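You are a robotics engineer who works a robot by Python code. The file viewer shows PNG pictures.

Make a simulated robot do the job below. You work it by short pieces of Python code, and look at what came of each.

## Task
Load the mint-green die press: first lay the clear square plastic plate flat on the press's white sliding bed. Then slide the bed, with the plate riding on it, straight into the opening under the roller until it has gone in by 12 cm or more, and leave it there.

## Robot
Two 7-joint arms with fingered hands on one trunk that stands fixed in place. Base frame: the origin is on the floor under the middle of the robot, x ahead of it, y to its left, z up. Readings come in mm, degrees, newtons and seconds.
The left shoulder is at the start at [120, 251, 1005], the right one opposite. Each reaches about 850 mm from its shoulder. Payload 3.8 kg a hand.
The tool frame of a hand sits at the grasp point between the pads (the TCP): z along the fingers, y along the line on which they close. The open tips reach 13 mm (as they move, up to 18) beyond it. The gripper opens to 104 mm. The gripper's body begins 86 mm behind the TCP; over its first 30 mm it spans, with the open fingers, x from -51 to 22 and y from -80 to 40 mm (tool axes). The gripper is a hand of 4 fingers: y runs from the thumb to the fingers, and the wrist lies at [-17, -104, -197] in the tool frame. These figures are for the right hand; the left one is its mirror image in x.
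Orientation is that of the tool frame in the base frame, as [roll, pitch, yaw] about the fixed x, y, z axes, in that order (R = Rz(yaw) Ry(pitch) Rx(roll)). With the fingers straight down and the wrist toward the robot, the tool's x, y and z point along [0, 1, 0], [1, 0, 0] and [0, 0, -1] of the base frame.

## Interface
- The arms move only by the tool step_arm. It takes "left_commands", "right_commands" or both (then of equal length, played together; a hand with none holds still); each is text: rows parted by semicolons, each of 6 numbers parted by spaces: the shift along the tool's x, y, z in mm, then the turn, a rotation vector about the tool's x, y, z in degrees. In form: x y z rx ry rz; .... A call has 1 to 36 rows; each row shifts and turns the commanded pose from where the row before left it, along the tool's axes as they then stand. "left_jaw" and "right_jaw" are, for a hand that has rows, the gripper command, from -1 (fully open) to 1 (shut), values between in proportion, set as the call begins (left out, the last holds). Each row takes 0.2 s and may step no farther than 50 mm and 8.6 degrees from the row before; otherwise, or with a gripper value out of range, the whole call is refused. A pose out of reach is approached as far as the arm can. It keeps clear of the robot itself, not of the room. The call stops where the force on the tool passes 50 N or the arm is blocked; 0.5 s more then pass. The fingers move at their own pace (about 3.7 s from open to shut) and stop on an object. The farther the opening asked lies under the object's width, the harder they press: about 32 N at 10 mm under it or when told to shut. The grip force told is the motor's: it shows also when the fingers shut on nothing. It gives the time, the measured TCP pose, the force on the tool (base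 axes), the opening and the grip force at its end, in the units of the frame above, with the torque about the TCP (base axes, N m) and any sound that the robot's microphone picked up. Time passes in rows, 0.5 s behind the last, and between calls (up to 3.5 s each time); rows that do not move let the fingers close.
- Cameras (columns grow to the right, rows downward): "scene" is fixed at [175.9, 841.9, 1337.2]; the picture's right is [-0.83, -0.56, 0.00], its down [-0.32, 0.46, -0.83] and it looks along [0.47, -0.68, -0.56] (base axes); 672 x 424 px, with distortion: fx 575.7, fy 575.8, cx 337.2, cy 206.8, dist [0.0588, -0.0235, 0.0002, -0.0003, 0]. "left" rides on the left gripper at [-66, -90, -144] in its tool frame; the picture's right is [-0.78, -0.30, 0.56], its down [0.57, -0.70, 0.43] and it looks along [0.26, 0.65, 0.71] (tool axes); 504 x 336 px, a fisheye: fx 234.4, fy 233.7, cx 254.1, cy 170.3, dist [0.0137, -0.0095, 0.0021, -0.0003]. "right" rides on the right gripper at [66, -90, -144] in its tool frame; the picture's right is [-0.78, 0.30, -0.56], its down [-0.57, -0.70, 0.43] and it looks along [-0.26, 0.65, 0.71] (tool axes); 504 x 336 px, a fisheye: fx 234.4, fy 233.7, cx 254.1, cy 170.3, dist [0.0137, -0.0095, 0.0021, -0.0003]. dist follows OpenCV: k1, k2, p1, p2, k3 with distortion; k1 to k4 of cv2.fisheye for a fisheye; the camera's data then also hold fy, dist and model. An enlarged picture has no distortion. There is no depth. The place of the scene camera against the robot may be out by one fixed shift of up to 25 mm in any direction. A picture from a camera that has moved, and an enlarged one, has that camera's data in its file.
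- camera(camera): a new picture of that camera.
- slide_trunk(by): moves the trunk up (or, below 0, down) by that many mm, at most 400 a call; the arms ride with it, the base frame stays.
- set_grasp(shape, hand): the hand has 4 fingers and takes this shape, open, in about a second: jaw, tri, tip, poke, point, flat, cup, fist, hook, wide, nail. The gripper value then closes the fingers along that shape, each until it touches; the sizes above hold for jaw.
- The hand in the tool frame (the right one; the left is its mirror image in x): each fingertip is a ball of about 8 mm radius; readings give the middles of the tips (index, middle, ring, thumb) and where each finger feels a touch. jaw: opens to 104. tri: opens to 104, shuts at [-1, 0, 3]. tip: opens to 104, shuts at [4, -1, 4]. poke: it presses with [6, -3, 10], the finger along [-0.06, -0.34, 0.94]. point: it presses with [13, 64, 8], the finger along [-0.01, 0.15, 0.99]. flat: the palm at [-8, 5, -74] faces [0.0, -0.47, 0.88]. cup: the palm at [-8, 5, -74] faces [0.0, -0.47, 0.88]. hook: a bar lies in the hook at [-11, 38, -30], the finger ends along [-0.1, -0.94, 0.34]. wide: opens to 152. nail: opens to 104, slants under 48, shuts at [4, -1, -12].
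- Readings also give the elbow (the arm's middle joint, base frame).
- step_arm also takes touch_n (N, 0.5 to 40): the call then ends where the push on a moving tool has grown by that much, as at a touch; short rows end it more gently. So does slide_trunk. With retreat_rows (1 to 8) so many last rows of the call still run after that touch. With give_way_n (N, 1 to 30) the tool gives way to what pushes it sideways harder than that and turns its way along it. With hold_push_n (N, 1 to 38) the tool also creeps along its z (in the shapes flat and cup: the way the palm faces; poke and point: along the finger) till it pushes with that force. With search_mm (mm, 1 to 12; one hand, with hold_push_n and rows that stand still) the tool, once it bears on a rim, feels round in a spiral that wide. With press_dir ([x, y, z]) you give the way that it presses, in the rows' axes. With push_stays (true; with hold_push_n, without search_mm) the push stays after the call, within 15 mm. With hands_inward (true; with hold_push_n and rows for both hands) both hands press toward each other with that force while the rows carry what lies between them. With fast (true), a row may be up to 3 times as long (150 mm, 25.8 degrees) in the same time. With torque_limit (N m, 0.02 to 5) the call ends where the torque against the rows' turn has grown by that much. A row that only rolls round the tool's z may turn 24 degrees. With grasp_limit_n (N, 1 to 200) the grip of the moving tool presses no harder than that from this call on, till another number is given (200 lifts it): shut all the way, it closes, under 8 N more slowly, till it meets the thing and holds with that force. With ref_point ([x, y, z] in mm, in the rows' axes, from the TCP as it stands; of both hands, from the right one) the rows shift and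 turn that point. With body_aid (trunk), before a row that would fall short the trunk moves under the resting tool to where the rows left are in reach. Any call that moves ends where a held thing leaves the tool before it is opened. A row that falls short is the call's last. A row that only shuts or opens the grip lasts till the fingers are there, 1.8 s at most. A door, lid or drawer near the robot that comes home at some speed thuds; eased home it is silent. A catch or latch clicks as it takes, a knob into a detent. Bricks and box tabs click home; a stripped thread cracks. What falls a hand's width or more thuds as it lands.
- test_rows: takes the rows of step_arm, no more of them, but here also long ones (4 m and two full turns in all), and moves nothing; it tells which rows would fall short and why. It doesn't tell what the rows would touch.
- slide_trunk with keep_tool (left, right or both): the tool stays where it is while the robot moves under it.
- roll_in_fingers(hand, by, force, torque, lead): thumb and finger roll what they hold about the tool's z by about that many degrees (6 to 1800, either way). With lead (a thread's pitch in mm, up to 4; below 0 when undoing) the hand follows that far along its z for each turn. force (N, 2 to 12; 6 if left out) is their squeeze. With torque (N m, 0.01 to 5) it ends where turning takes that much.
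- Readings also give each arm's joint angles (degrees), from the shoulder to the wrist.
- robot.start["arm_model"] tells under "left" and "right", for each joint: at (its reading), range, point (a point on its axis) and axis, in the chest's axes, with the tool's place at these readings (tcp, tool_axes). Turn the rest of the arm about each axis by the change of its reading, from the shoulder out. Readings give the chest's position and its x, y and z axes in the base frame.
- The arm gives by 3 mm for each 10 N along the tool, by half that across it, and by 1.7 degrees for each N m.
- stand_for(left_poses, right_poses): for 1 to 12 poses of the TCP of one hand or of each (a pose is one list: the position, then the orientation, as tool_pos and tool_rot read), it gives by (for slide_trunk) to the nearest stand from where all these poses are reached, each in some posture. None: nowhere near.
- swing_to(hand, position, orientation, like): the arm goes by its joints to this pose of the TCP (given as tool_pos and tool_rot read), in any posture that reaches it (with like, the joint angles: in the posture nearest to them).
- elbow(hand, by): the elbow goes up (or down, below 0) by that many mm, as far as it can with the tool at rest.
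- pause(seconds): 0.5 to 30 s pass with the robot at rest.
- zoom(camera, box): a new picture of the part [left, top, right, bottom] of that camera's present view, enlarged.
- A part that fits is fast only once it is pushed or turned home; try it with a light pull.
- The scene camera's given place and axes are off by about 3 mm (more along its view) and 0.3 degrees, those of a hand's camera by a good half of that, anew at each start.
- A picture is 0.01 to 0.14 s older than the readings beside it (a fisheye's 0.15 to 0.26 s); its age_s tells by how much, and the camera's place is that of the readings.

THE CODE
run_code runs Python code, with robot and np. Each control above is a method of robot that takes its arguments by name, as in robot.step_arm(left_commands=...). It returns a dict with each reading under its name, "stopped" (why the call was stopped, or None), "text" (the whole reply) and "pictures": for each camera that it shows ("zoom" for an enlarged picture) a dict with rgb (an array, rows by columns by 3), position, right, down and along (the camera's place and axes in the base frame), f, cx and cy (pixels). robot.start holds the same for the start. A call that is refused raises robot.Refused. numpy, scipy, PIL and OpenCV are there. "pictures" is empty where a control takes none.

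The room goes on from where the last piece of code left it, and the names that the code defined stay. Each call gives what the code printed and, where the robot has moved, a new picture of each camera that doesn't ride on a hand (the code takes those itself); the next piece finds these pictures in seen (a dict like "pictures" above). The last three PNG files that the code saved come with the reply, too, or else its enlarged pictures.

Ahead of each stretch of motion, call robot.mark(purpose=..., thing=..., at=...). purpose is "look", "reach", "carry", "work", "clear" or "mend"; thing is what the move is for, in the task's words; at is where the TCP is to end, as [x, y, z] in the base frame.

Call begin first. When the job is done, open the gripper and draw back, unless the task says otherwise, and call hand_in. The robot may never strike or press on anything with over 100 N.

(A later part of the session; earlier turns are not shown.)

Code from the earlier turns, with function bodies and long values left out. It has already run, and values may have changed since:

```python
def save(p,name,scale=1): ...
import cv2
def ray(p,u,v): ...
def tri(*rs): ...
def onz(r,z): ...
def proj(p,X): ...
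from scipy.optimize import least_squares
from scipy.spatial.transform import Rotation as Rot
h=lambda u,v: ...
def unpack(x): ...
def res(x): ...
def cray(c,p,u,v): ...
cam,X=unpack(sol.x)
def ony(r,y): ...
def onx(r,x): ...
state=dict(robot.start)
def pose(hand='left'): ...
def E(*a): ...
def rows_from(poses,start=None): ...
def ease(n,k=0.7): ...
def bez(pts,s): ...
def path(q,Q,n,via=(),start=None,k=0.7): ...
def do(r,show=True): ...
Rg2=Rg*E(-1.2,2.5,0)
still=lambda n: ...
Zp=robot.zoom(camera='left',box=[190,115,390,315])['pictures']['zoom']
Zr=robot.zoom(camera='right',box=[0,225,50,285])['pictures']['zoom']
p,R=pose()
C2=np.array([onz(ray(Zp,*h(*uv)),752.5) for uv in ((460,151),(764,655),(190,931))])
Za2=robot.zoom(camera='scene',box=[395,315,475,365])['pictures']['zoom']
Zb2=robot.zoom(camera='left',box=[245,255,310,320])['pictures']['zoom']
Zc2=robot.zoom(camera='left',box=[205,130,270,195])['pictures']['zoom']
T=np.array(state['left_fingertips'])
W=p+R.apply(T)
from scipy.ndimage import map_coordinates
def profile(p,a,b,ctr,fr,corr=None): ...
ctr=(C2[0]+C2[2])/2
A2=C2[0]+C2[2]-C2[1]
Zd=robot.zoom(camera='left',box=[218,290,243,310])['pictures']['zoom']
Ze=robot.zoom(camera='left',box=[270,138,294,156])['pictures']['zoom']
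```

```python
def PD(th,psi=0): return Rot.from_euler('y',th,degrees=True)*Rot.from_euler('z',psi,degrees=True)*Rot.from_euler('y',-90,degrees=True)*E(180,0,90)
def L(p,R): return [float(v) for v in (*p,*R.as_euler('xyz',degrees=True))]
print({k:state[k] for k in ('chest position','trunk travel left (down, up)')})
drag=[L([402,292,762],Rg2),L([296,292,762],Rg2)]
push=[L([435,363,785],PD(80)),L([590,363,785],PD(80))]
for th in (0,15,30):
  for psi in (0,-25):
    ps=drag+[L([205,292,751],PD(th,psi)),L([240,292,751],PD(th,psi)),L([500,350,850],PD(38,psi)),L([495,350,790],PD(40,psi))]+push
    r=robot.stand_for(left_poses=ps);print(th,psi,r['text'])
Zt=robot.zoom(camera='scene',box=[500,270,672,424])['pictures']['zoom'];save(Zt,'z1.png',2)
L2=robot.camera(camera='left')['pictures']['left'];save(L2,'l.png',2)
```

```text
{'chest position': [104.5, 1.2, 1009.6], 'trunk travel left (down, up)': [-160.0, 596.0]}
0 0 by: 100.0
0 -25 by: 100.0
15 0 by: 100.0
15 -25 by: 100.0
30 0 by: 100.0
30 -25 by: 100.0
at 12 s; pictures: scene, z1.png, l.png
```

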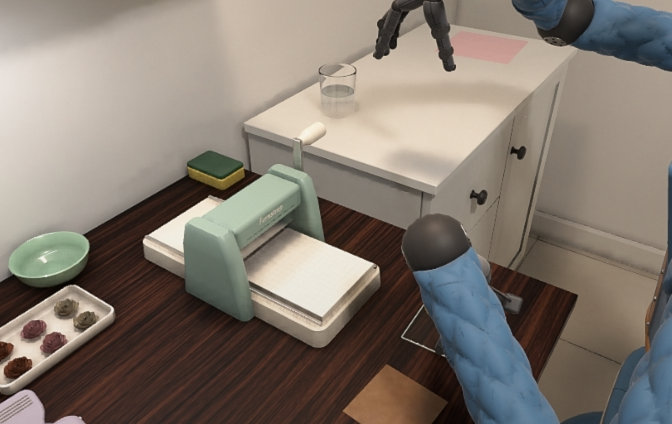

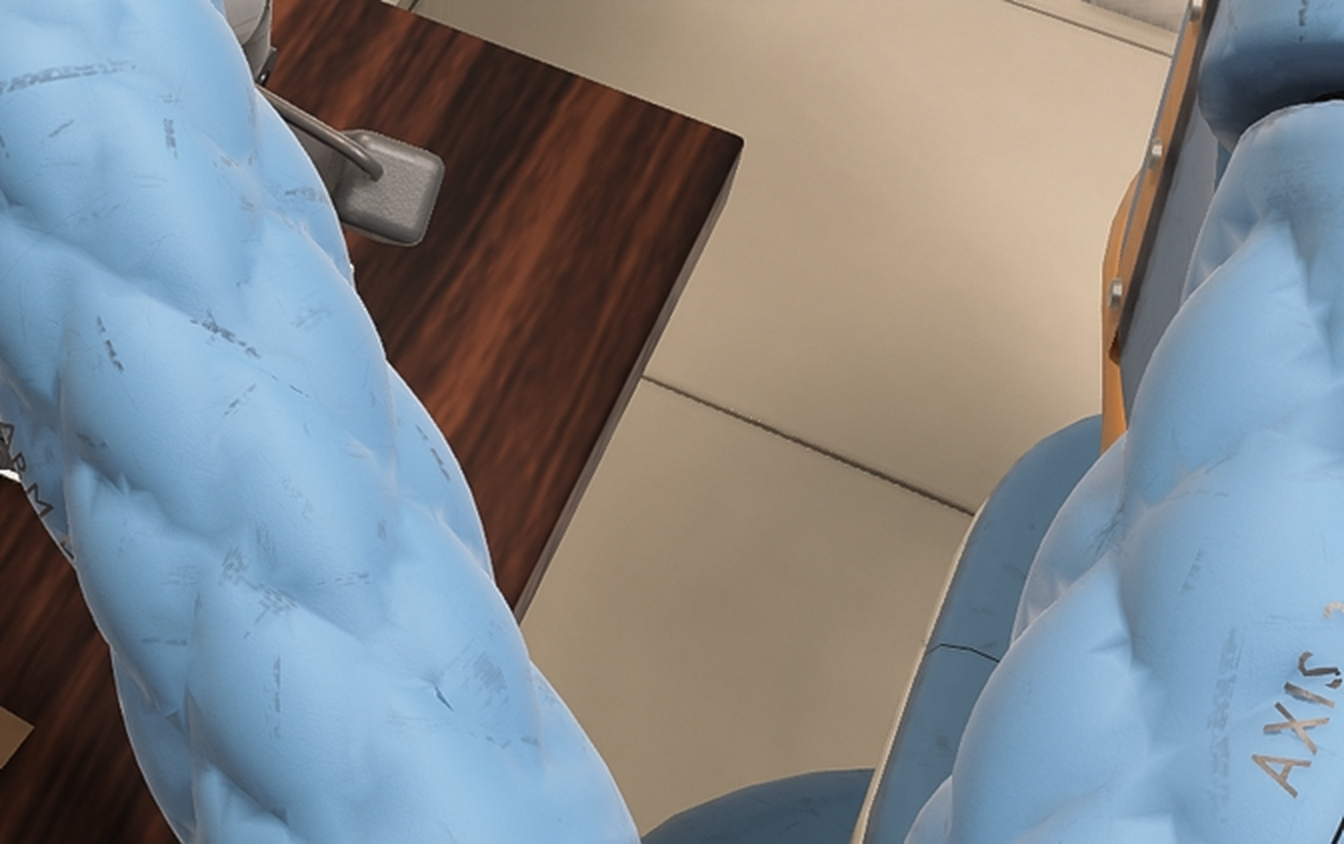

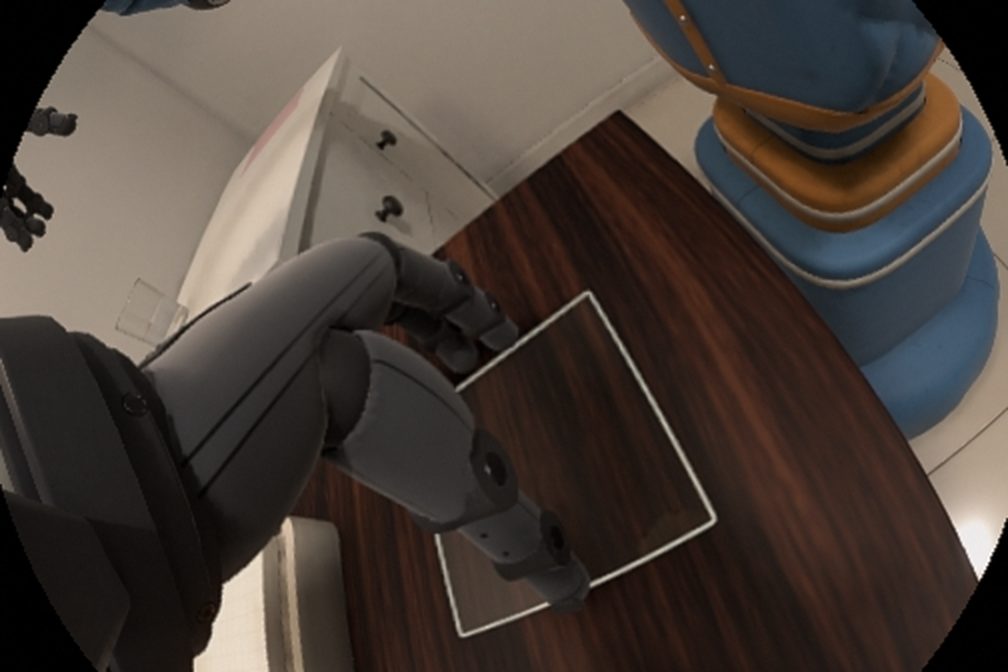

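```python
AM=robot.start['arm_model']['left'];rng=np.array(AM['range'])
AX=np.array(AM['axis']);PT=np.array(AM['point']);AT=np.array(AM['at'])
def fk(q,cp,cA):
    R=np.eye(3);t=np.zeros(3);pts=[]
    for i in range(7):
        pts.append(R@PT[i]+t)
        Ri=cv2.Rodrigues(AX[i]*np.radians(q[i]-AT[i]))[0]
        t=t+R@(PT[i]-Ri@PT[i]);R=R@Ri
    C=np.array(cA).T
    return cp+C@(R@np.array(AM['tcp'])+t),C@R@np.array(AM['tool_axes']).T,cp+(C@np.array(pts).T).T
cp=np.array(state['chest position']);cA=state['chest axes']
q0=np.array(state['left_joint angles']);print(fk(q0,cp,cA)[0],state['left_tool_pos'])
def ik(p,R,q,cp,cA):
    Rm=R.as_matrix();mid=rng.mean(1);hw=(rng[:,1]-rng[:,0])/2
    def f(x):
        a,B,_=fk(x,cp,cA)
        return np.concatenate([a-p,3*np.degrees(cv2.Rodrigues(Rm.T@B)[0][:,0]),0.03*(x-q),1.0*((x-mid)/hw)**3])
    s=least_squares(f,np.clip(q,rng[:,0]+.1,rng[:,1]-.1),bounds=(rng[:,0],rng[:,1]));return s.x,np.linalg.norm(s.fun[:6])
keys=[([402,292,762],Rg2),([296,292,762],Rg2),([200,292,751],PD(15,-10)),([240,292,751],PD(15,-10)),([350,330,850],PD(38,-10)),([495,350,790],PD(40,-10)),([435,363,785],PD(80)),([590,363,785],PD(80))]
for dz in (100,170,250):
    print('dz',dz);q=q0.copy();st=pose()
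    for kp,kR in keys:
        worst=0
        for pp,RR in path(kp,kR,6,start=st,k=0):
            q,e=ik(pp,RR,q,cp+[0,0,dz],cA);worst=max(worst,e)
        st=(np.array(kp,float),kR);pts=fk(q,cp+[0,0,dz],cA)[2]
        print(kp,np.round(q),'err %.1f'%worst,'elbow',np.round(pts[3]),'wrist',np.round(pts[5]))
```

```text
[376.2 281.5 764. ] [380.3, 283.5, 760.1]
dz 100
[402, 292, 762] [ 10.  59.  -4. 122.  89. -75. -60.] err 0.0 elbow [131. 524. 934.] wrist [403. 401. 957.]
[296, 292, 762] [-27.  56.  22. 138.  87. -71. -63.] err 0.0 elbow [ 24. 524. 961.] wrist [297. 401. 957.]
[200, 292, 751] [ -39.  -20.   39.  102.  150.  -86. -132.] err 0.0 elbow [-119.  157.  907.] wrist [-11. 343. 699.]
[240, 292, 751] [ -38.  -16.   33.  105.  152.  -78. -135.] err 0.0 elbow [-119.  176.  899.] wrist [ 29. 343. 699.]
[350, 330, 850] [-45.   5.  31. 142. 127. -22. -92.] err 0.0 elbow [-148.  295.  929.] wrist [135. 381. 885.]
[495, 350, 790] [-20.  33.  11. 122. 110.   1. -71.] err 0.0 elbow [-13. 430. 871.] wrist [282. 401. 833.]
[435, 363, 785] [-66.  84.  35. 141. 164.  48. -84.] err 27.1 elbow [ 105.  572. 1079.] wrist [271. 374. 930.]
[590, 363, 785] [-39. 147.  -2. 114. 164.  35. -19.] err 30.2 elbow [ 356.  427. 1239.] wrist [452. 384. 960.]
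dz 170
[402, 292, 762] [  8.  52.  -9. 114.  83. -72. -68.] err 0.0 elbow [122. 502. 972.] wrist [403. 401. 957.]
[296, 292, 762] [-24.  58.   7. 129.  82. -60. -70.] err 0.0 elbow [  34.  525. 1027.] wrist [297. 401. 957.]
[200, 292, 751] [ -31.  -14.   37.   83.  150.  -92. -140.] err 0.0 elbow [-94. 187. 941.] wrist [-11. 343. 699.]
[240, 292, 751] [ -28.  -14.   36.   86.  148.  -87. -139.] err 0.0 elbow [-82. 187. 930.] wrist [ 29. 343. 699.]
[350, 330, 850] [ -38.   -2.   29.  129.  127.  -33. -102.] err 0.0 elbow [-125.  256.  963.] wrist [135. 381. 885.]
[495, 350, 790] [-12.  10.  19. 109. 112. -22. -89.] err 0.0 elbow [ -1. 318. 883.] wrist [282. 401. 833.]
[435, 363, 785] [ -7.   9.  24. 132.  28. -66. -12.] err 0.1 elbow [ 21. 310. 873.] wrist [298. 380. 961.]
[590, 363, 785] [ 19.  17.  10. 107.  21. -66.  -4.] err 0.0 elbow [169. 350. 872.] wrist [453. 380. 961.]
dz 250
[402, 292, 762] [  8.  45. -14. 102.  78. -68. -79.] err 0.0 elbow [ 119.  472. 1020.] wrist [403. 401. 957.]
[296, 292, 762] [-16.  52.  -7. 116.  79. -56. -79.] err 0.0 elbow [  40.  504. 1071.] wrist [297. 401. 957.]
[200, 292, 751] [ -18.   -7.   38.   54.  147. -104. -150.] err 0.0 elbow [-40. 229. 974.] wrist [-11. 343. 699.]
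[240, 292, 751] [ -14.  -10.   44.   58.  141. -100. -146.] err 0.0 elbow [-19. 214. 965.] wrist [ 29. 343. 699.]
[350, 330, 850] [ -29.   -8.   31.  113.  126.  -45. -110.] err 0.0 elbow [ -87.  222. 1007.] wrist [135. 381. 885.]
[495, 350, 790] [  -4.    1.   26.   91.  118.  -37. -108.] err 0.0 elbow [ 36. 271. 943.] wrist [282. 401. 833.]
[435, 363, 785] [ -8.   2.  23. 118.  29. -54. -24.] err 0.1 elbow [ 18. 275. 949.] wrist [298. 380. 961.]
[590, 363, 785] [ 18.  12.  11.  95.  21. -53. -13.] err 0.0 elbow [160. 321. 942.] wrist [453. 380. 961.]
at 12 s; pictures: none, as the robot has not moved
```

```python
robot.mark(purpose='mend',thing='clear square plastic plate',at=[400,293,782])
Rd=E(180,0,2.7)*E(-1.0,3,0)
ps=path([400,293.5,782],Rd,5,via=[[380.3,283.5,782]],k=0.3)
r=do(robot.step_arm(left_commands=rows_from(ps[:2]),left_jaw=-0.5),False)
r=do(robot.step_arm(left_commands=rows_from(ps[2:]),left_jaw=0.08),False)
r=do(robot.slide_trunk(by=200,keep_tool='left'))
print(state['chest position'],state['chest axes'],state['right_tool_pos'])
L2=robot.camera(camera='left')['pictures']['left'];save(L2,'l.png',2)
p,R=pose();print(p+R.apply(np.array(state['left_fingertips'])))
print(proj(L2,C2)*2+.5)
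```

```text
time: 17.4
left_tool_pos: [401.5, 293.8, 782.4]
left_tool_rot: [179.1, -3.1, 3.0]
left_contact_force: [0.0, -0.1, 0.3]
left_wrist_torque: [0.0, 0.01, 0.01]
left_gripper_width: 71.0
left_gripper_force: 0.0
left_shape: wide
left_fingertips: [[-11.0, 42.8, 4.4], [11.0, 42.2, 3.6], [32.2, 42.9, 0.5], [-1.0, -44.7, 3.5]]
left_joint angles: [11.4, 44.0, -13.8, 100.9, 79.2, -78.9, -72.7]
left_elbow: [108.4, 469.2, 976.2]
[35.8, 2.1, 1209.4] [[0.9961, -0.0001, -0.0888], [0.0, 1.0, -0.0015], [0.0888, 0.0015, 0.9961]] [595.6, 48.3, 1215.0]
[[393.  250.4 778.1]
 [414.8 252.2 780.1]
 [435.8 252.6 784.3]
 [398.4 338.3 778.2]]
[[631.8 269.5]
 [767.2 464.2]
 [526.2 599. ]]
at 17 s; pictures: scene, l.png
```

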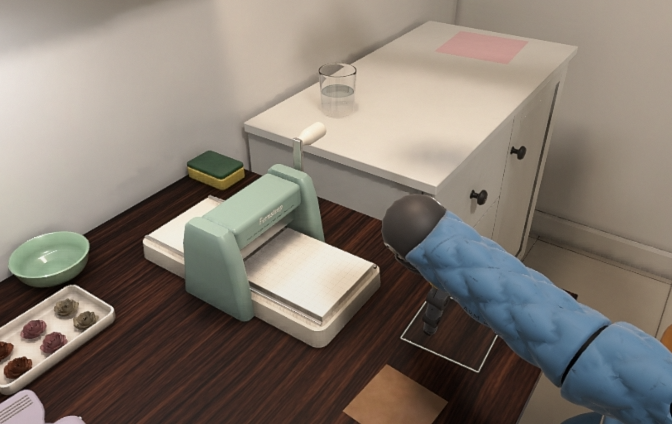

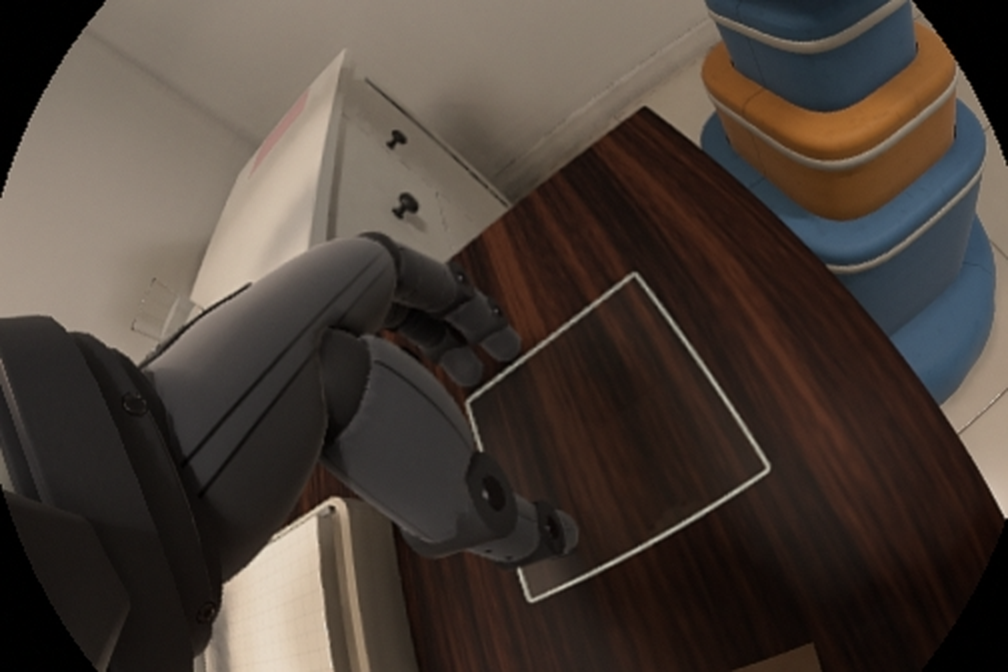

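```python
robot.mark(purpose='reach',thing='clear square plastic plate',at=[400,293,762])
Rd=E(180,0,2.7)*E(-0.7,3,0)
ps=path([400,293,768],Rd,3,k=0.2)+[([400,293,z],Rd) for z in np.arange(766.5,756,-1.5)]
r=do(robot.step_arm(left_commands=rows_from(ps),touch_n=3))
p,R=pose();print(p+R.apply(np.array(state['left_fingertips'])))
Zp=robot.zoom(camera='left',box=[215,100,435,320])['pictures']['zoom'];save(Zp,'z1.png',2)
print(proj(Zp,C2)*2+.5)
L3=robot.camera(camera='left')['pictures']['left']
print([onz(ray(L2,*h(*uv)),750.5) for uv in ((645,107),(800,275),(975,570))])
```

```text
time: 19.3
left_tool_pos: [399.2, 293.1, 765.5]
left_tool_rot: [179.1, -3.0, 2.6]
left_contact_force: [0.6, -0.4, -0.3]
left_wrist_torque: [-0.01, -0.02, 0.01]
left_gripper_width: 70.7
left_gripper_force: 0.0
left_shape: wide
left_fingertips: [[-11.0, 42.8, 4.4], [11.0, 42.2, 3.6], [32.2, 42.9, 0.5], [0.7, -44.1, 2.4]]
left_joint angles: [11.1, 43.1, -14.8, 98.8, 78.5, -77.9, -74.9]
left_elbow: [108.0, 463.6, 974.0]
left joints allow a turn about the tool's z of: [150.0, -110.0]
stopped in row 7 (left hand): the force on the tool changed by as much as was asked; the commanded pose now lies on the row's line, as far along as the tool got
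[[390.4 249.8 761.2]
 [412.2 251.4 763.1]
 [433.3 251.7 767.4]
 [398.1 337.2 762.4]]
[[316.1 149.4]
 [591.9 497.1]
 [137.  747.2]]
[array([263.9, 133. , 750.5]), array([274.2, 288.8, 750.5]), array([280.5, 416.3, 750.5])]
at 19 s; pictures: scene, z1.png
```

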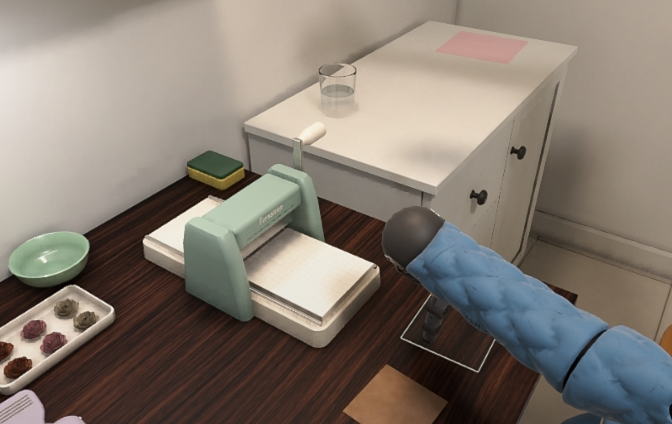

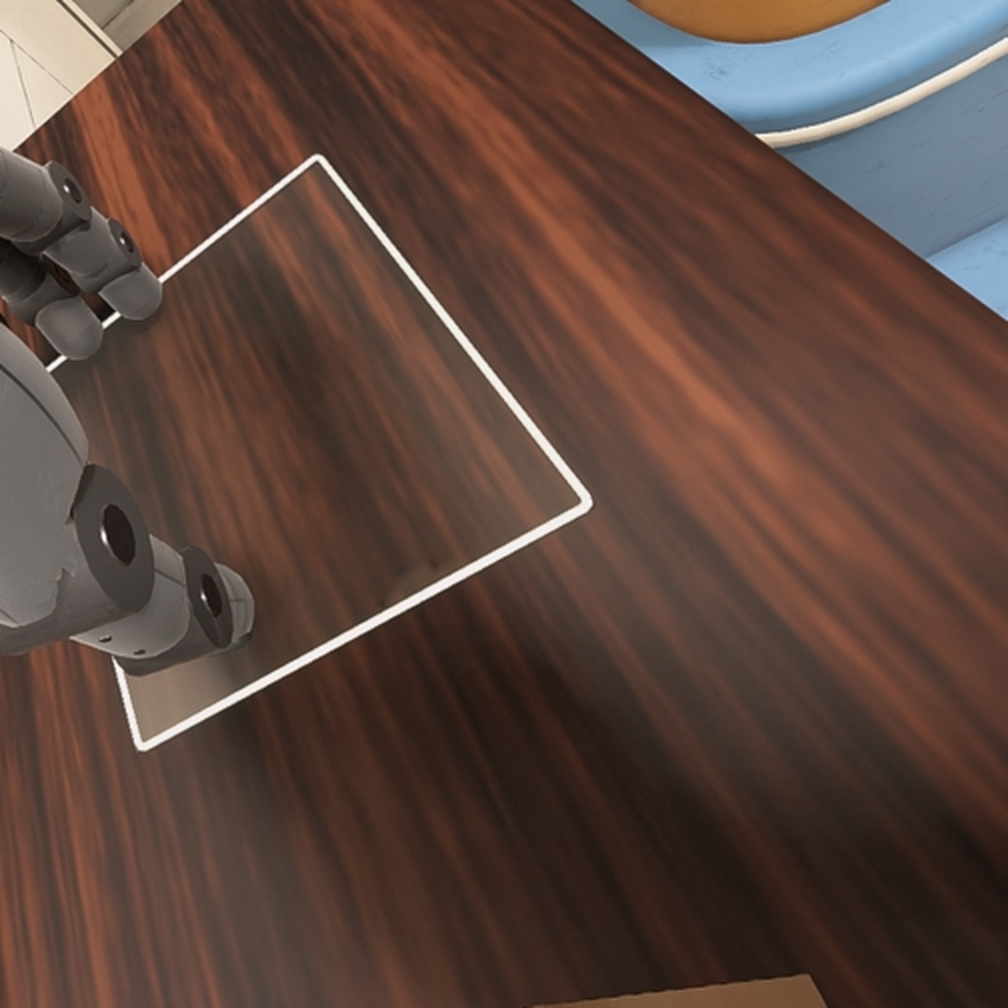

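```python
edge=[onz(ray(Zp,*h(*uv)),750.5) for uv in ((573,0),(1007,322))];print(edge)
xe=np.mean([e[0] for e in edge]);assert 258<xe<265
dx=(xe-37)-328.5
p,R=pose();Rd2=Rot.from_euler('z',-2.7,degrees=True)*R
robot.mark(purpose='work',thing='clear square plastic plate',at=[float(p[0]+dx),293,763])
ps=[(p,R)]*4+path(p+[dx,0,0],Rd2,14)
r=do(robot.step_arm(left_commands=rows_from(ps),hold_push_n=3))
p,R=pose();print(p+R.apply(np.array(state['left_fingertips'])))
Zp=robot.zoom(camera='left',box=[215,100,435,320])['pictures']['zoom'];save(Zp,'z1.png',2)
```

```text
[array([263.6, 245.5, 750.5]), array([264.3, 347.2, 750.5])]
time: 23.4
left_tool_pos: [299.3, 293.0, 762.3]
left_tool_rot: [179.3, -3.2, -0.2]
left_contact_force: [0.1, -0.1, 1.0]
left_wrist_torque: [0.04, 0.0, -0.01]
left_gripper_width: 68.1
left_gripper_force: 0.0
left_shape: wide
left_fingertips: [[-11.0, 42.8, 4.4], [11.0, 42.2, 3.6], [32.2, 42.9, 0.5], [0.9, -42.4, 3.3]]
left_touch: [-, -, -, [-3.3, -48.6, 12.0]]
left_joint angles: [-11.3, 50.5, -6.7, 115.5, 79.9, -70.4, -75.2]
left_elbow: [23.6, 498.1, 1001.0]
left joints allow a turn about the tool's z of: [200.0, -100.0]
[[288.4 250.2 757.8]
 [310.3 250.7 759.8]
 [331.3 250.  764.1]
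 [300.6 335.4 758.5]]
at 23 s; pictures: scene, z1.png
```

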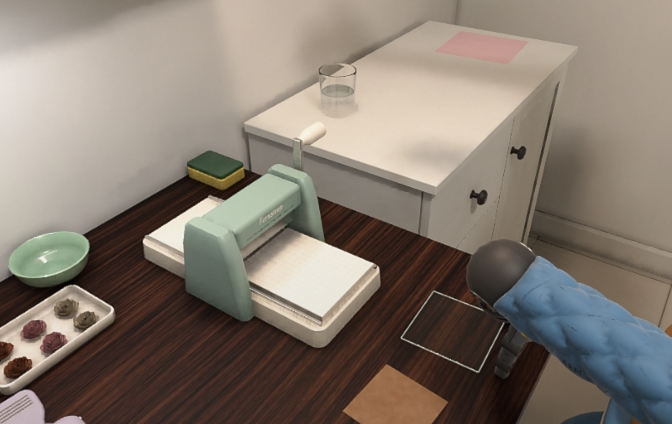

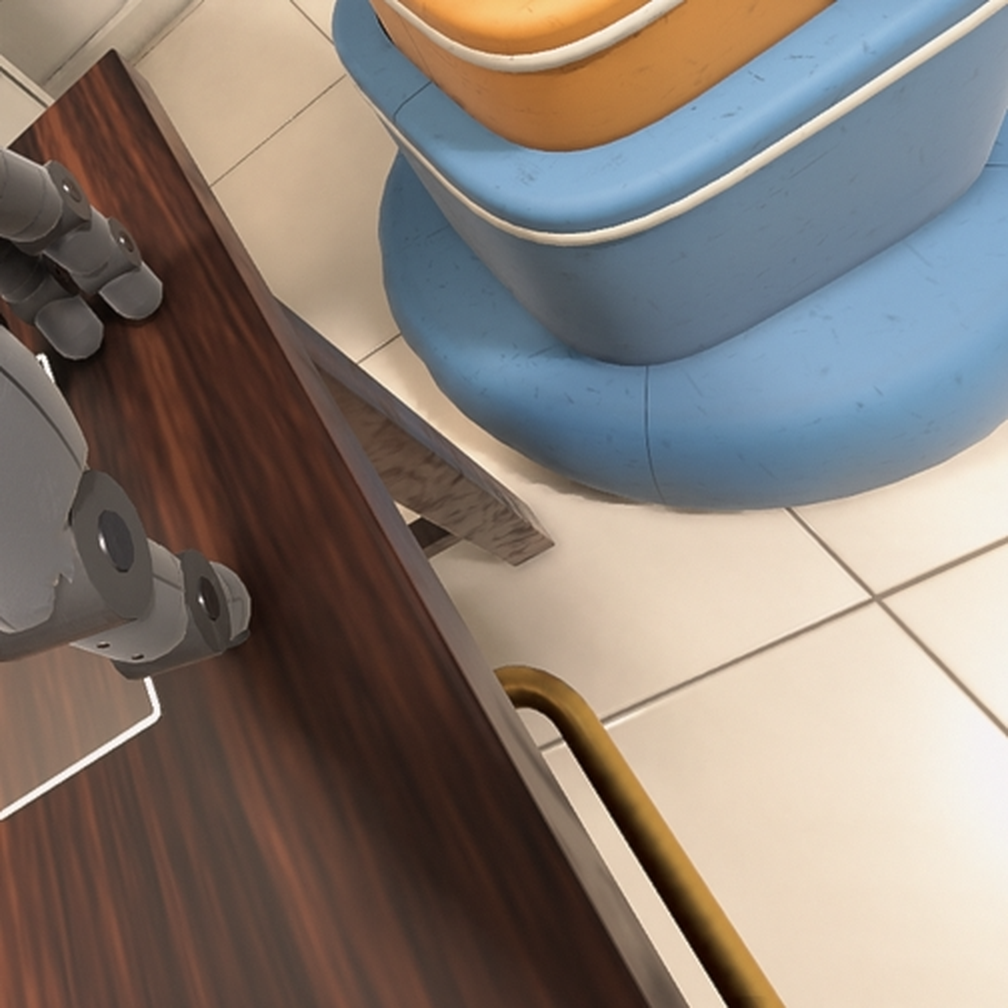

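```python
L3=robot.camera(camera='left')['pictures']['left'];save(L3,'l.png',2)
print(Zp['f'],Zp['position'])
for z in (720,700,680,660,640):
    print(z,[onz(ray(Zp,*h(*uv)),z) for uv in ((500,685),(545,692),(728,1006),(783,1006))])
print('top edge',[onz(ray(Zp,*h(*uv)),750.5) for uv in ((115,50),(380,530),(640,1006))])
print('under edge',[onx(ray(Zp,*h(*uv)),263) for uv in ((138,70),(430,560),(675,1006))])
print('plate corner',onz(ray(Zp,*h(161,716)),752))
S2=robot.camera(camera='scene')['pictures']['scene']
Zt=robot.zoom(camera='scene',box=[390,270,600,424])['pictures']['zoom'];save(Zt,'z1.png',2)
```

```text
363.7 [224.6 384.3 900.3]
720 [array([263.6, 364. , 720. ]), array([256.5, 368.3, 720. ]), array([258. , 414.4, 720. ]), array([250.8, 416. , 720. ])]
700 [array([267.9, 361.8, 700. ]), array([260.1, 366.5, 700. ]), array([261.8, 417.7, 700. ]), array([253.8, 419.5, 700. ])]
680 [array([272.3, 359.5, 680. ]), array([263.6, 364.7, 680. ]), array([265.5, 421. , 680. ]), array([256.7, 423. , 680. ])]
660 [array([276.6, 357.3, 660. ]), array([267.1, 362.9, 660. ]), array([269.2, 424.4, 660. ]), array([259.6, 426.5, 660. ])]
640 [array([280.9, 355. , 640. ]), array([270.7, 361.2, 640. ]), array([272.9, 427.7, 640. ]), array([262.5, 430. , 640. ])]
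top edge [array([261.7, 134.3, 750.5]), array([262.2, 335.7, 750.5]), array([262.7, 407. , 750.5])]
under edge [array([263. , 119.6, 727.3]), array([263., 337., 720.]), array([263. , 411. , 730.6])]
plate corner [324.2 346.2 752. ]
at 23 s; pictures: l.png, z1.png
```

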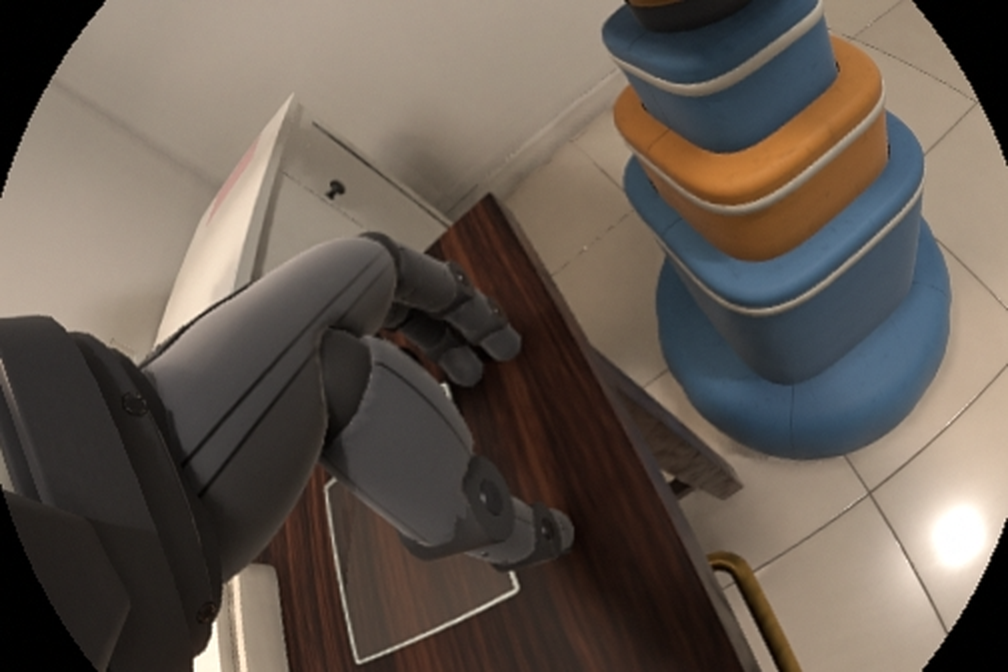

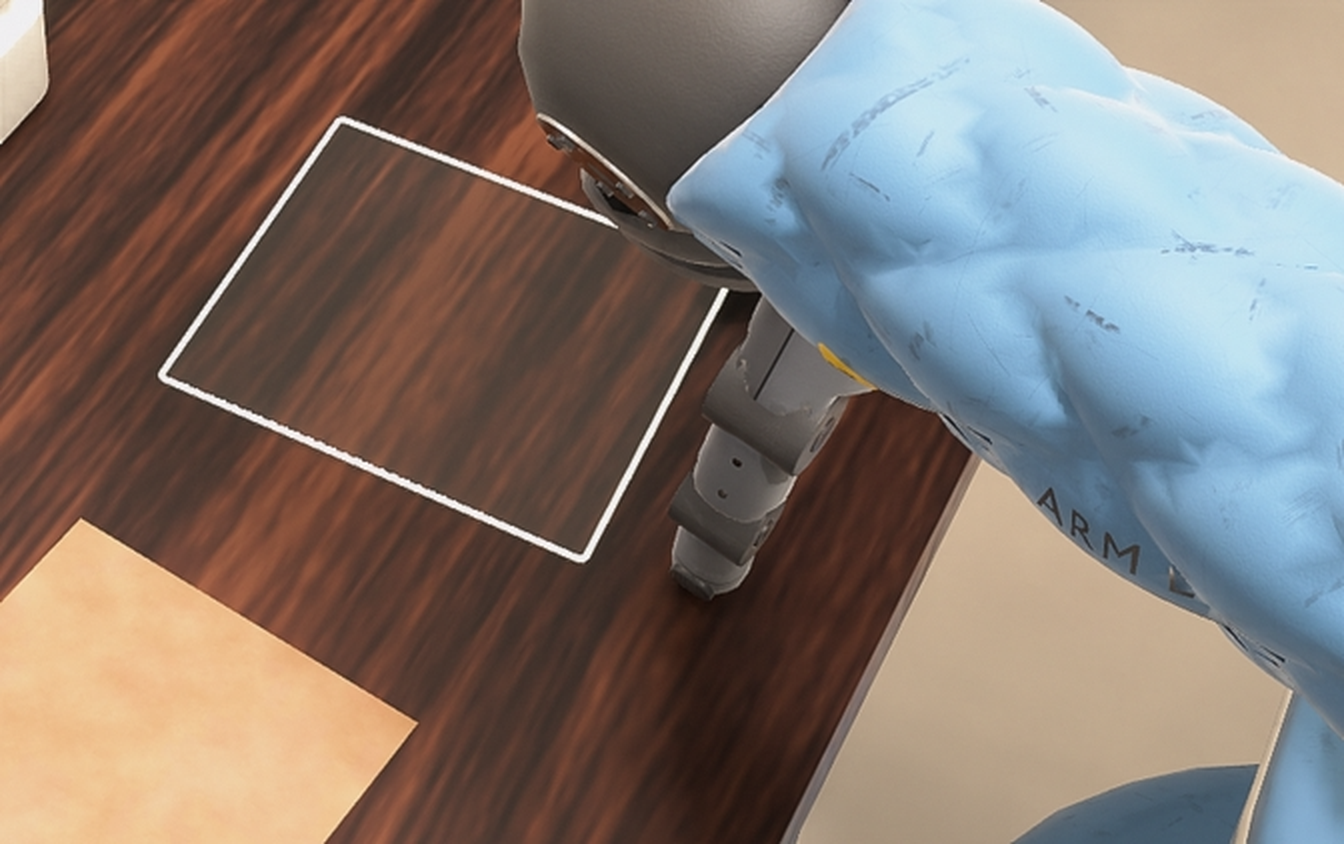

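```python
Tw=np.array([[-15.0, 82.0, -12.9], [11.1, 83.0, -12.7], [37.1, 79.9, -12.5], [-0.4, -84.0, -13.4]])
Rs=PD(70)
tgt=np.array([386,292.6,772])-Rs.apply(Tw[1]);print(tgt)
p,R=pose()
ps=path(tgt,Rs,16,via=[p+[0,0,55],tgt+[-5,0,70]])
for q,Q in ps: print(q,(q+Q.apply(Tw))[[0,2,3]].round().tolist())
tail=path(tgt+[-103,0,-12],Rs,2,start=ps[-1]);tail+=path([238,292,751],PD(10),6,start=tail[-1]);tail+=path([300,310,840],PD(25),2,start=tail[-1]);tail+=path([495,350,790],PD(40),3,start=tail[-1]);tail+=path([435,363,785],PD(80),3,start=tail[-1]);tail+=path([590,363,785],PD(80),2,start=tail[-1])
print(robot.test_rows(left_commands=rows_from(ps+tail))['text'])
```

```text
[312.3 281.5 731.7]
[299.3 293.  766.5] [[287.0, 211.0, 780.0], [338.0, 215.0, 783.0], [295.0, 377.0, 778.0]]
[299.4 292.8 772.5] [[292.0, 210.0, 787.0], [343.0, 218.0, 790.0], [290.0, 377.0, 783.0]]
[299.6 292.5 779.2] [[299.0, 210.0, 795.0], [349.0, 221.0, 799.0], [283.0, 375.0, 788.0]]
[300.1 292.  785.6] [[307.0, 210.0, 803.0], [356.0, 226.0, 807.0], [275.0, 373.0, 793.0]]
[300.7 291.1 790.9] [[316.0, 211.0, 810.0], [363.0, 233.0, 815.0], [267.0, 369.0, 796.0]]
[301.6 290.  794.4] [[326.0, 212.0, 816.0], [370.0, 240.0, 821.0], [259.0, 363.0, 797.0]]
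[302.7 288.7 795.4] [[337.0, 215.0, 820.0], [377.0, 249.0, 824.0], [251.0, 356.0, 795.0]]
[303.9 287.2 793.9] [[347.0, 220.0, 821.0], [382.0, 258.0, 825.0], [244.0, 347.0, 791.0]]
[305.3 285.8 789.6] [[356.0, 225.0, 819.0], [386.0, 268.0, 823.0], [238.0, 337.0, 784.0]]
[306.7 284.5 783. ] [[364.0, 231.0, 815.0], [388.0, 277.0, 818.0], [233.0, 327.0, 775.0]]
[308.1 283.4 774.5] [[371.0, 238.0, 808.0], [389.0, 287.0, 811.0], [230.0, 316.0, 764.0]]
[309.3 282.5 764.7] [[376.0, 245.0, 801.0], [389.0, 296.0, 802.0], [229.0, 307.0, 753.0]]
[310.4 282.  754.6] [[380.0, 252.0, 792.0], [388.0, 304.0, 793.0], [228.0, 298.0, 741.0]]
[311.3 281.7 745.1] [[383.0, 258.0, 784.0], [386.0, 310.0, 784.0], [228.0, 290.0, 730.0]]
[311.9 281.5 737.2] [[384.0, 263.0, 777.0], [384.0, 315.0, 776.0], [228.0, 285.0, 722.0]]
[312.3 281.5 731.7] [[385.0, 267.0, 772.0], [383.0, 319.0, 771.0], [229.0, 281.0, 716.0]]
every row is in reach
left fingertips at the last pose, as now bent (base frame): [[631.0, 351.0, 787.0], [632.0, 373.0, 788.0], [631.0, 395.0, 792.0], [547.0, 363.0, 774.0]]
at 23 s; pictures: scene
```

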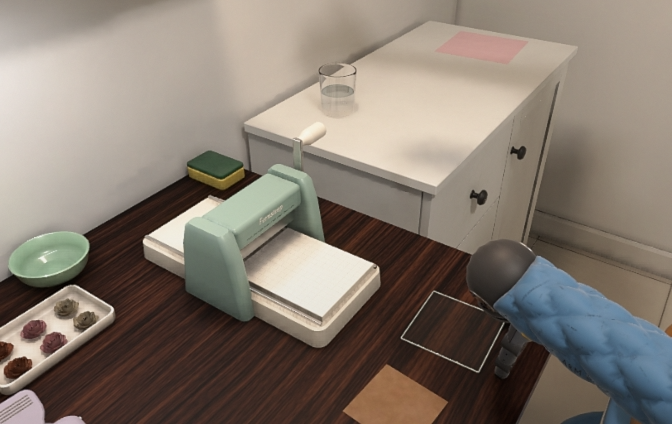

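```python
robot.mark(purpose='mend',thing='clear square plastic plate',at=[312,281,727])
tgt2=tgt+[0,0,-4]
ps=path(tgt2,Rs,18,via=[p+[0,0,60],tgt+[-5,0,72]])
r=do(robot.step_arm(left_commands=rows_from(ps),left_jaw=-1))
p,R=pose();print(p+R.apply(np.array(state['left_fingertips'])))
Zt=robot.zoom(camera='scene',box=[390,250,590,380])['pictures']['zoom'];save(Zt,'z1.png',2)
L3=robot.camera(camera='left')['pictures']['left'];save(L3,'l.png',2)
```

```text
time: 27.5
left_tool_pos: [309.9, 281.2, 728.2]
left_tool_rot: [160.0, 0.0, 89.8]
left_contact_force: [-0.1, 0.5, -0.6]
left_wrist_torque: [0.03, -0.01, -0.02]
left_gripper_width: 152.0
left_gripper_force: 0.2
left_shape: wide
left_fingertips: [[-15.1, 82.5, -14.4], [10.8, 84.7, -13.0], [37.0, 83.3, -17.0], [-0.2, -84.0, -14.1]]
left_joint angles: [-37.7, 0.9, 8.6, 123.6, 20.1, -25.2, -16.1]
left_elbow: [-142.9, 261.5, 950.4]
left joints allow a turn about the tool's z of: [300.0, 0.0]
[[382.4 265.8 769.9]
 [385.1 291.7 769.4]
 [382.5 317.9 772.7]
 [226.1 281.3 712.7]]
at 27 s; pictures: scene, z1.png, l.png
```

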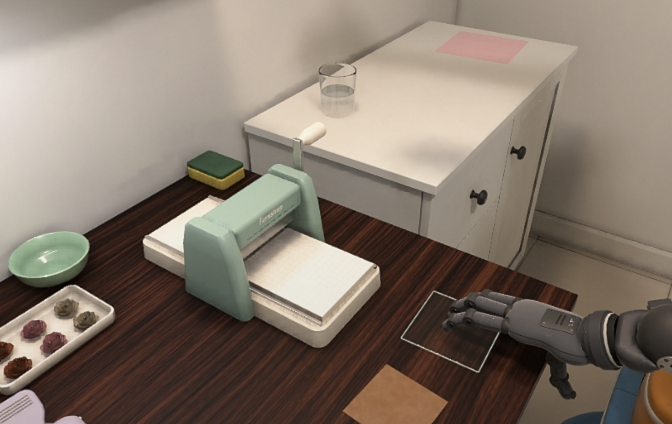

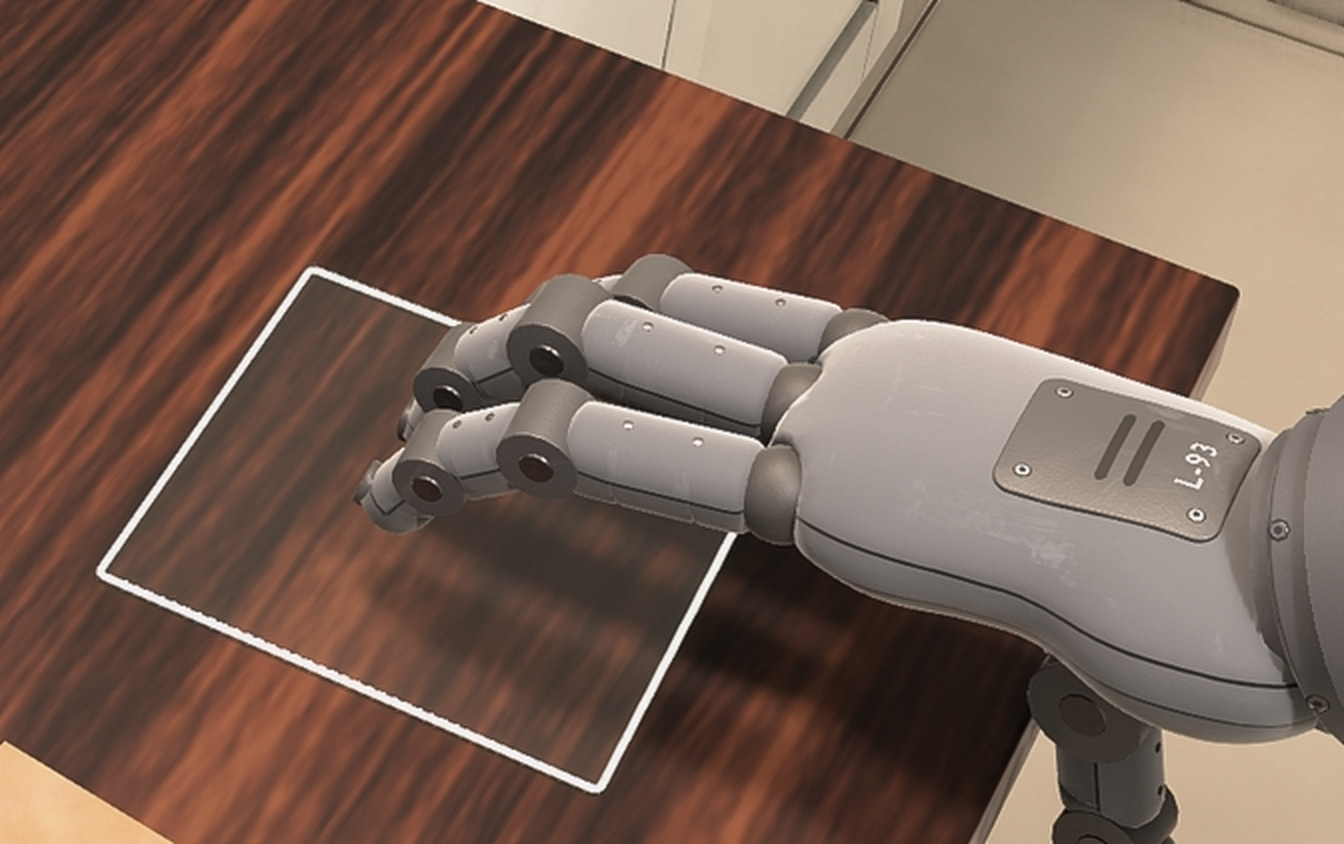

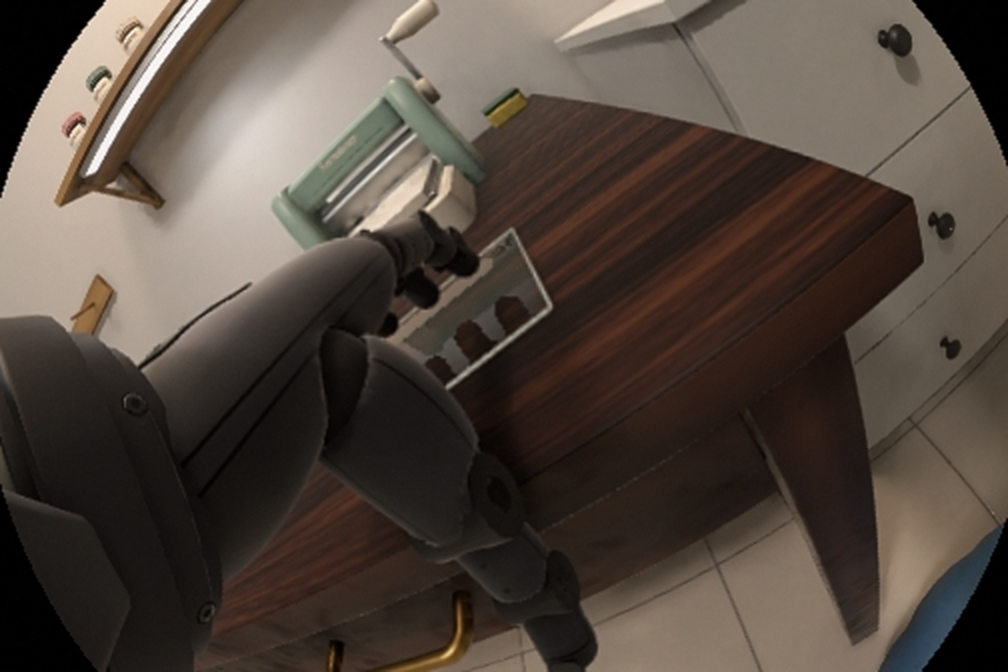

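```python
robot.mark(purpose='reach',thing='clear square plastic plate',at=[310,281,717])
p,R=pose()
ps=[(p+[0,0,-z],R) for z in (3,6,8,9.5,11,12.5,14,15.5)]
r=do(robot.step_arm(left_commands=rows_from(ps),touch_n=3.5))
p,R=pose();print(p+R.apply(np.array(state['left_fingertips'])))
print([None if t is None else p+R.apply(t) for t in r.get('left_touch',[])])
Zp=robot.zoom(camera='left',box=[180,95,290,205])['pictures']['zoom'];save(Zp,'z1.png',2)
```

```text
time: 29.4
left_tool_pos: [309.4, 281.5, 718.7]
left_tool_rot: [159.8, 0.0, 89.9]
left_contact_force: [-1.4, -0.3, 0.2]
left_wrist_torque: [-0.01, -0.11, -0.04]
left_gripper_width: 151.2
left_gripper_force: 0.0
left_shape: wide
left_fingertips: [[-14.4, 82.9, -13.8], [10.8, 84.7, -13.0], [37.0, 83.3, -17.0], [-0.2, -84.0, -14.1]]
left_touch: [[-15.0, 79.9, -6.8], [10.3, 81.6, -7.0], -, [-5.6, -36.1, -47.1]]
left_joint angles: [-37.3, 1.5, 8.2, 121.4, 20.5, -23.2, -16.3]
left_elbow: [-143.3, 265.9, 949.0]
left joints allow a turn about the tool's z of: [300.0, 0.0]
stopped in row 7 (left hand): the force on the tool changed by as much as was asked; the commanded pose now lies on the row's line, as far along as the tool got
[[382.4 267.  760.3]
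 [384.4 292.2 760.1]
 [381.8 318.4 763.4]
 [225.7 281.4 702.9]]
[array([382. , 266.4, 752.7]), array([383.6, 291.7, 753.4]), None, array([259.2, 276. , 750.4])]
at 29 s; pictures: scene, z1.png
```

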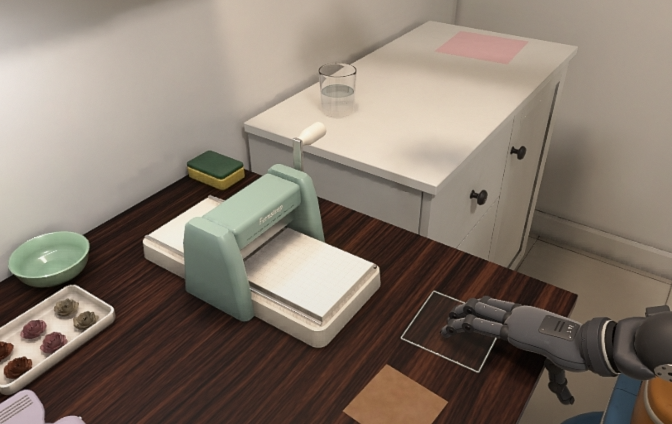

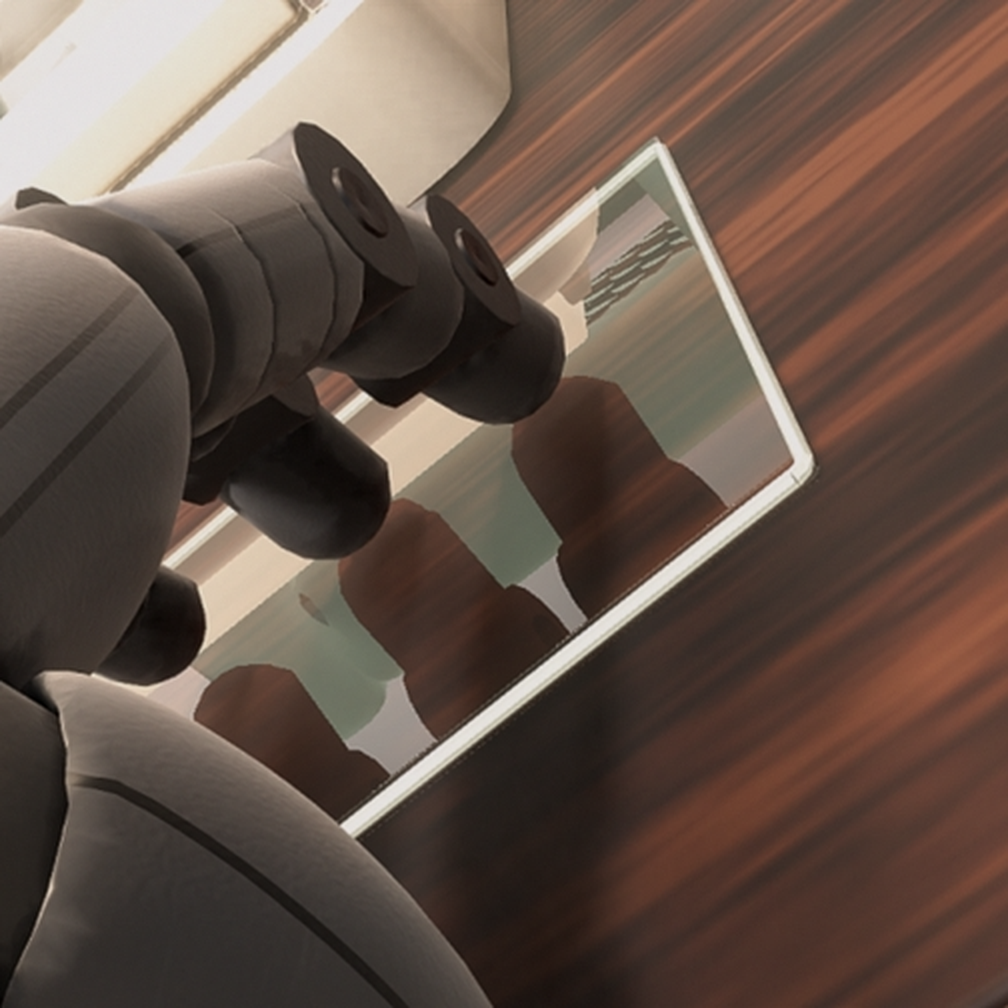

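```python
p,R=pose();f0=np.array([383,292,752.]);Rz=Rot.from_euler('z',-2.7,degrees=True)
q=f0+[-102,0,0]+Rz.apply(p-f0)
robot.mark(purpose='work',thing='clear square plastic plate',at=q.round().tolist())
ps=[(p+[-1,0,-0.7],R),(p+[-2.5,0,-1.2],R)]
ps+=path(q+[0,0,-1.2],Rz*R,15,start=ps[-1])
r=do(robot.step_arm(left_commands=rows_from(ps),hold_push_n=3.5,press_dir=R.inv().apply([0,0,-1]).tolist()))
p,R=pose();print(p+R.apply(np.array(state['left_fingertips'])))
Zp=robot.zoom(camera='left',box=[180,95,290,205])['pictures']['zoom'];save(Zp,'z1.png',2)
Zt=robot.zoom(camera='scene',box=[460,290,660,420])['pictures']['zoom'];save(Zt,'z2.png',2)
```

```text
time: 33.3
left_tool_pos: [208.6, 285.5, 717.4]
left_tool_rot: [159.7, -0.1, 87.2]
left_contact_force: [0.7, 0.3, 4.0]
left_wrist_torque: [-0.04, -0.25, 0.0]
left_gripper_width: 151.9
left_gripper_force: 0.1
left_shape: wide
left_fingertips: [[-14.4, 82.9, -13.8], [10.7, 82.9, -13.3], [37.0, 83.3, -17.0], [-0.2, -84.0, -14.1]]
left_touch: [[-15.5, 80.5, -7.1], [10.9, 80.5, -7.9], -, -]
left_joint angles: [-55.6, 9.7, 5.5, 123.2, 25.5, -5.9, -15.8]
left_elbow: [-212.0, 305.8, 1027.9]
left joints allow a turn about the tool's z of: [80.0, -20.0]
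[[280.8 267.5 759.1]
 [282.2 292.5 758.7]
 [282.5 318.8 762.3]
 [125.  289.4 701.5]]
at 33 s; pictures: scene, z1.png, z2.png
```

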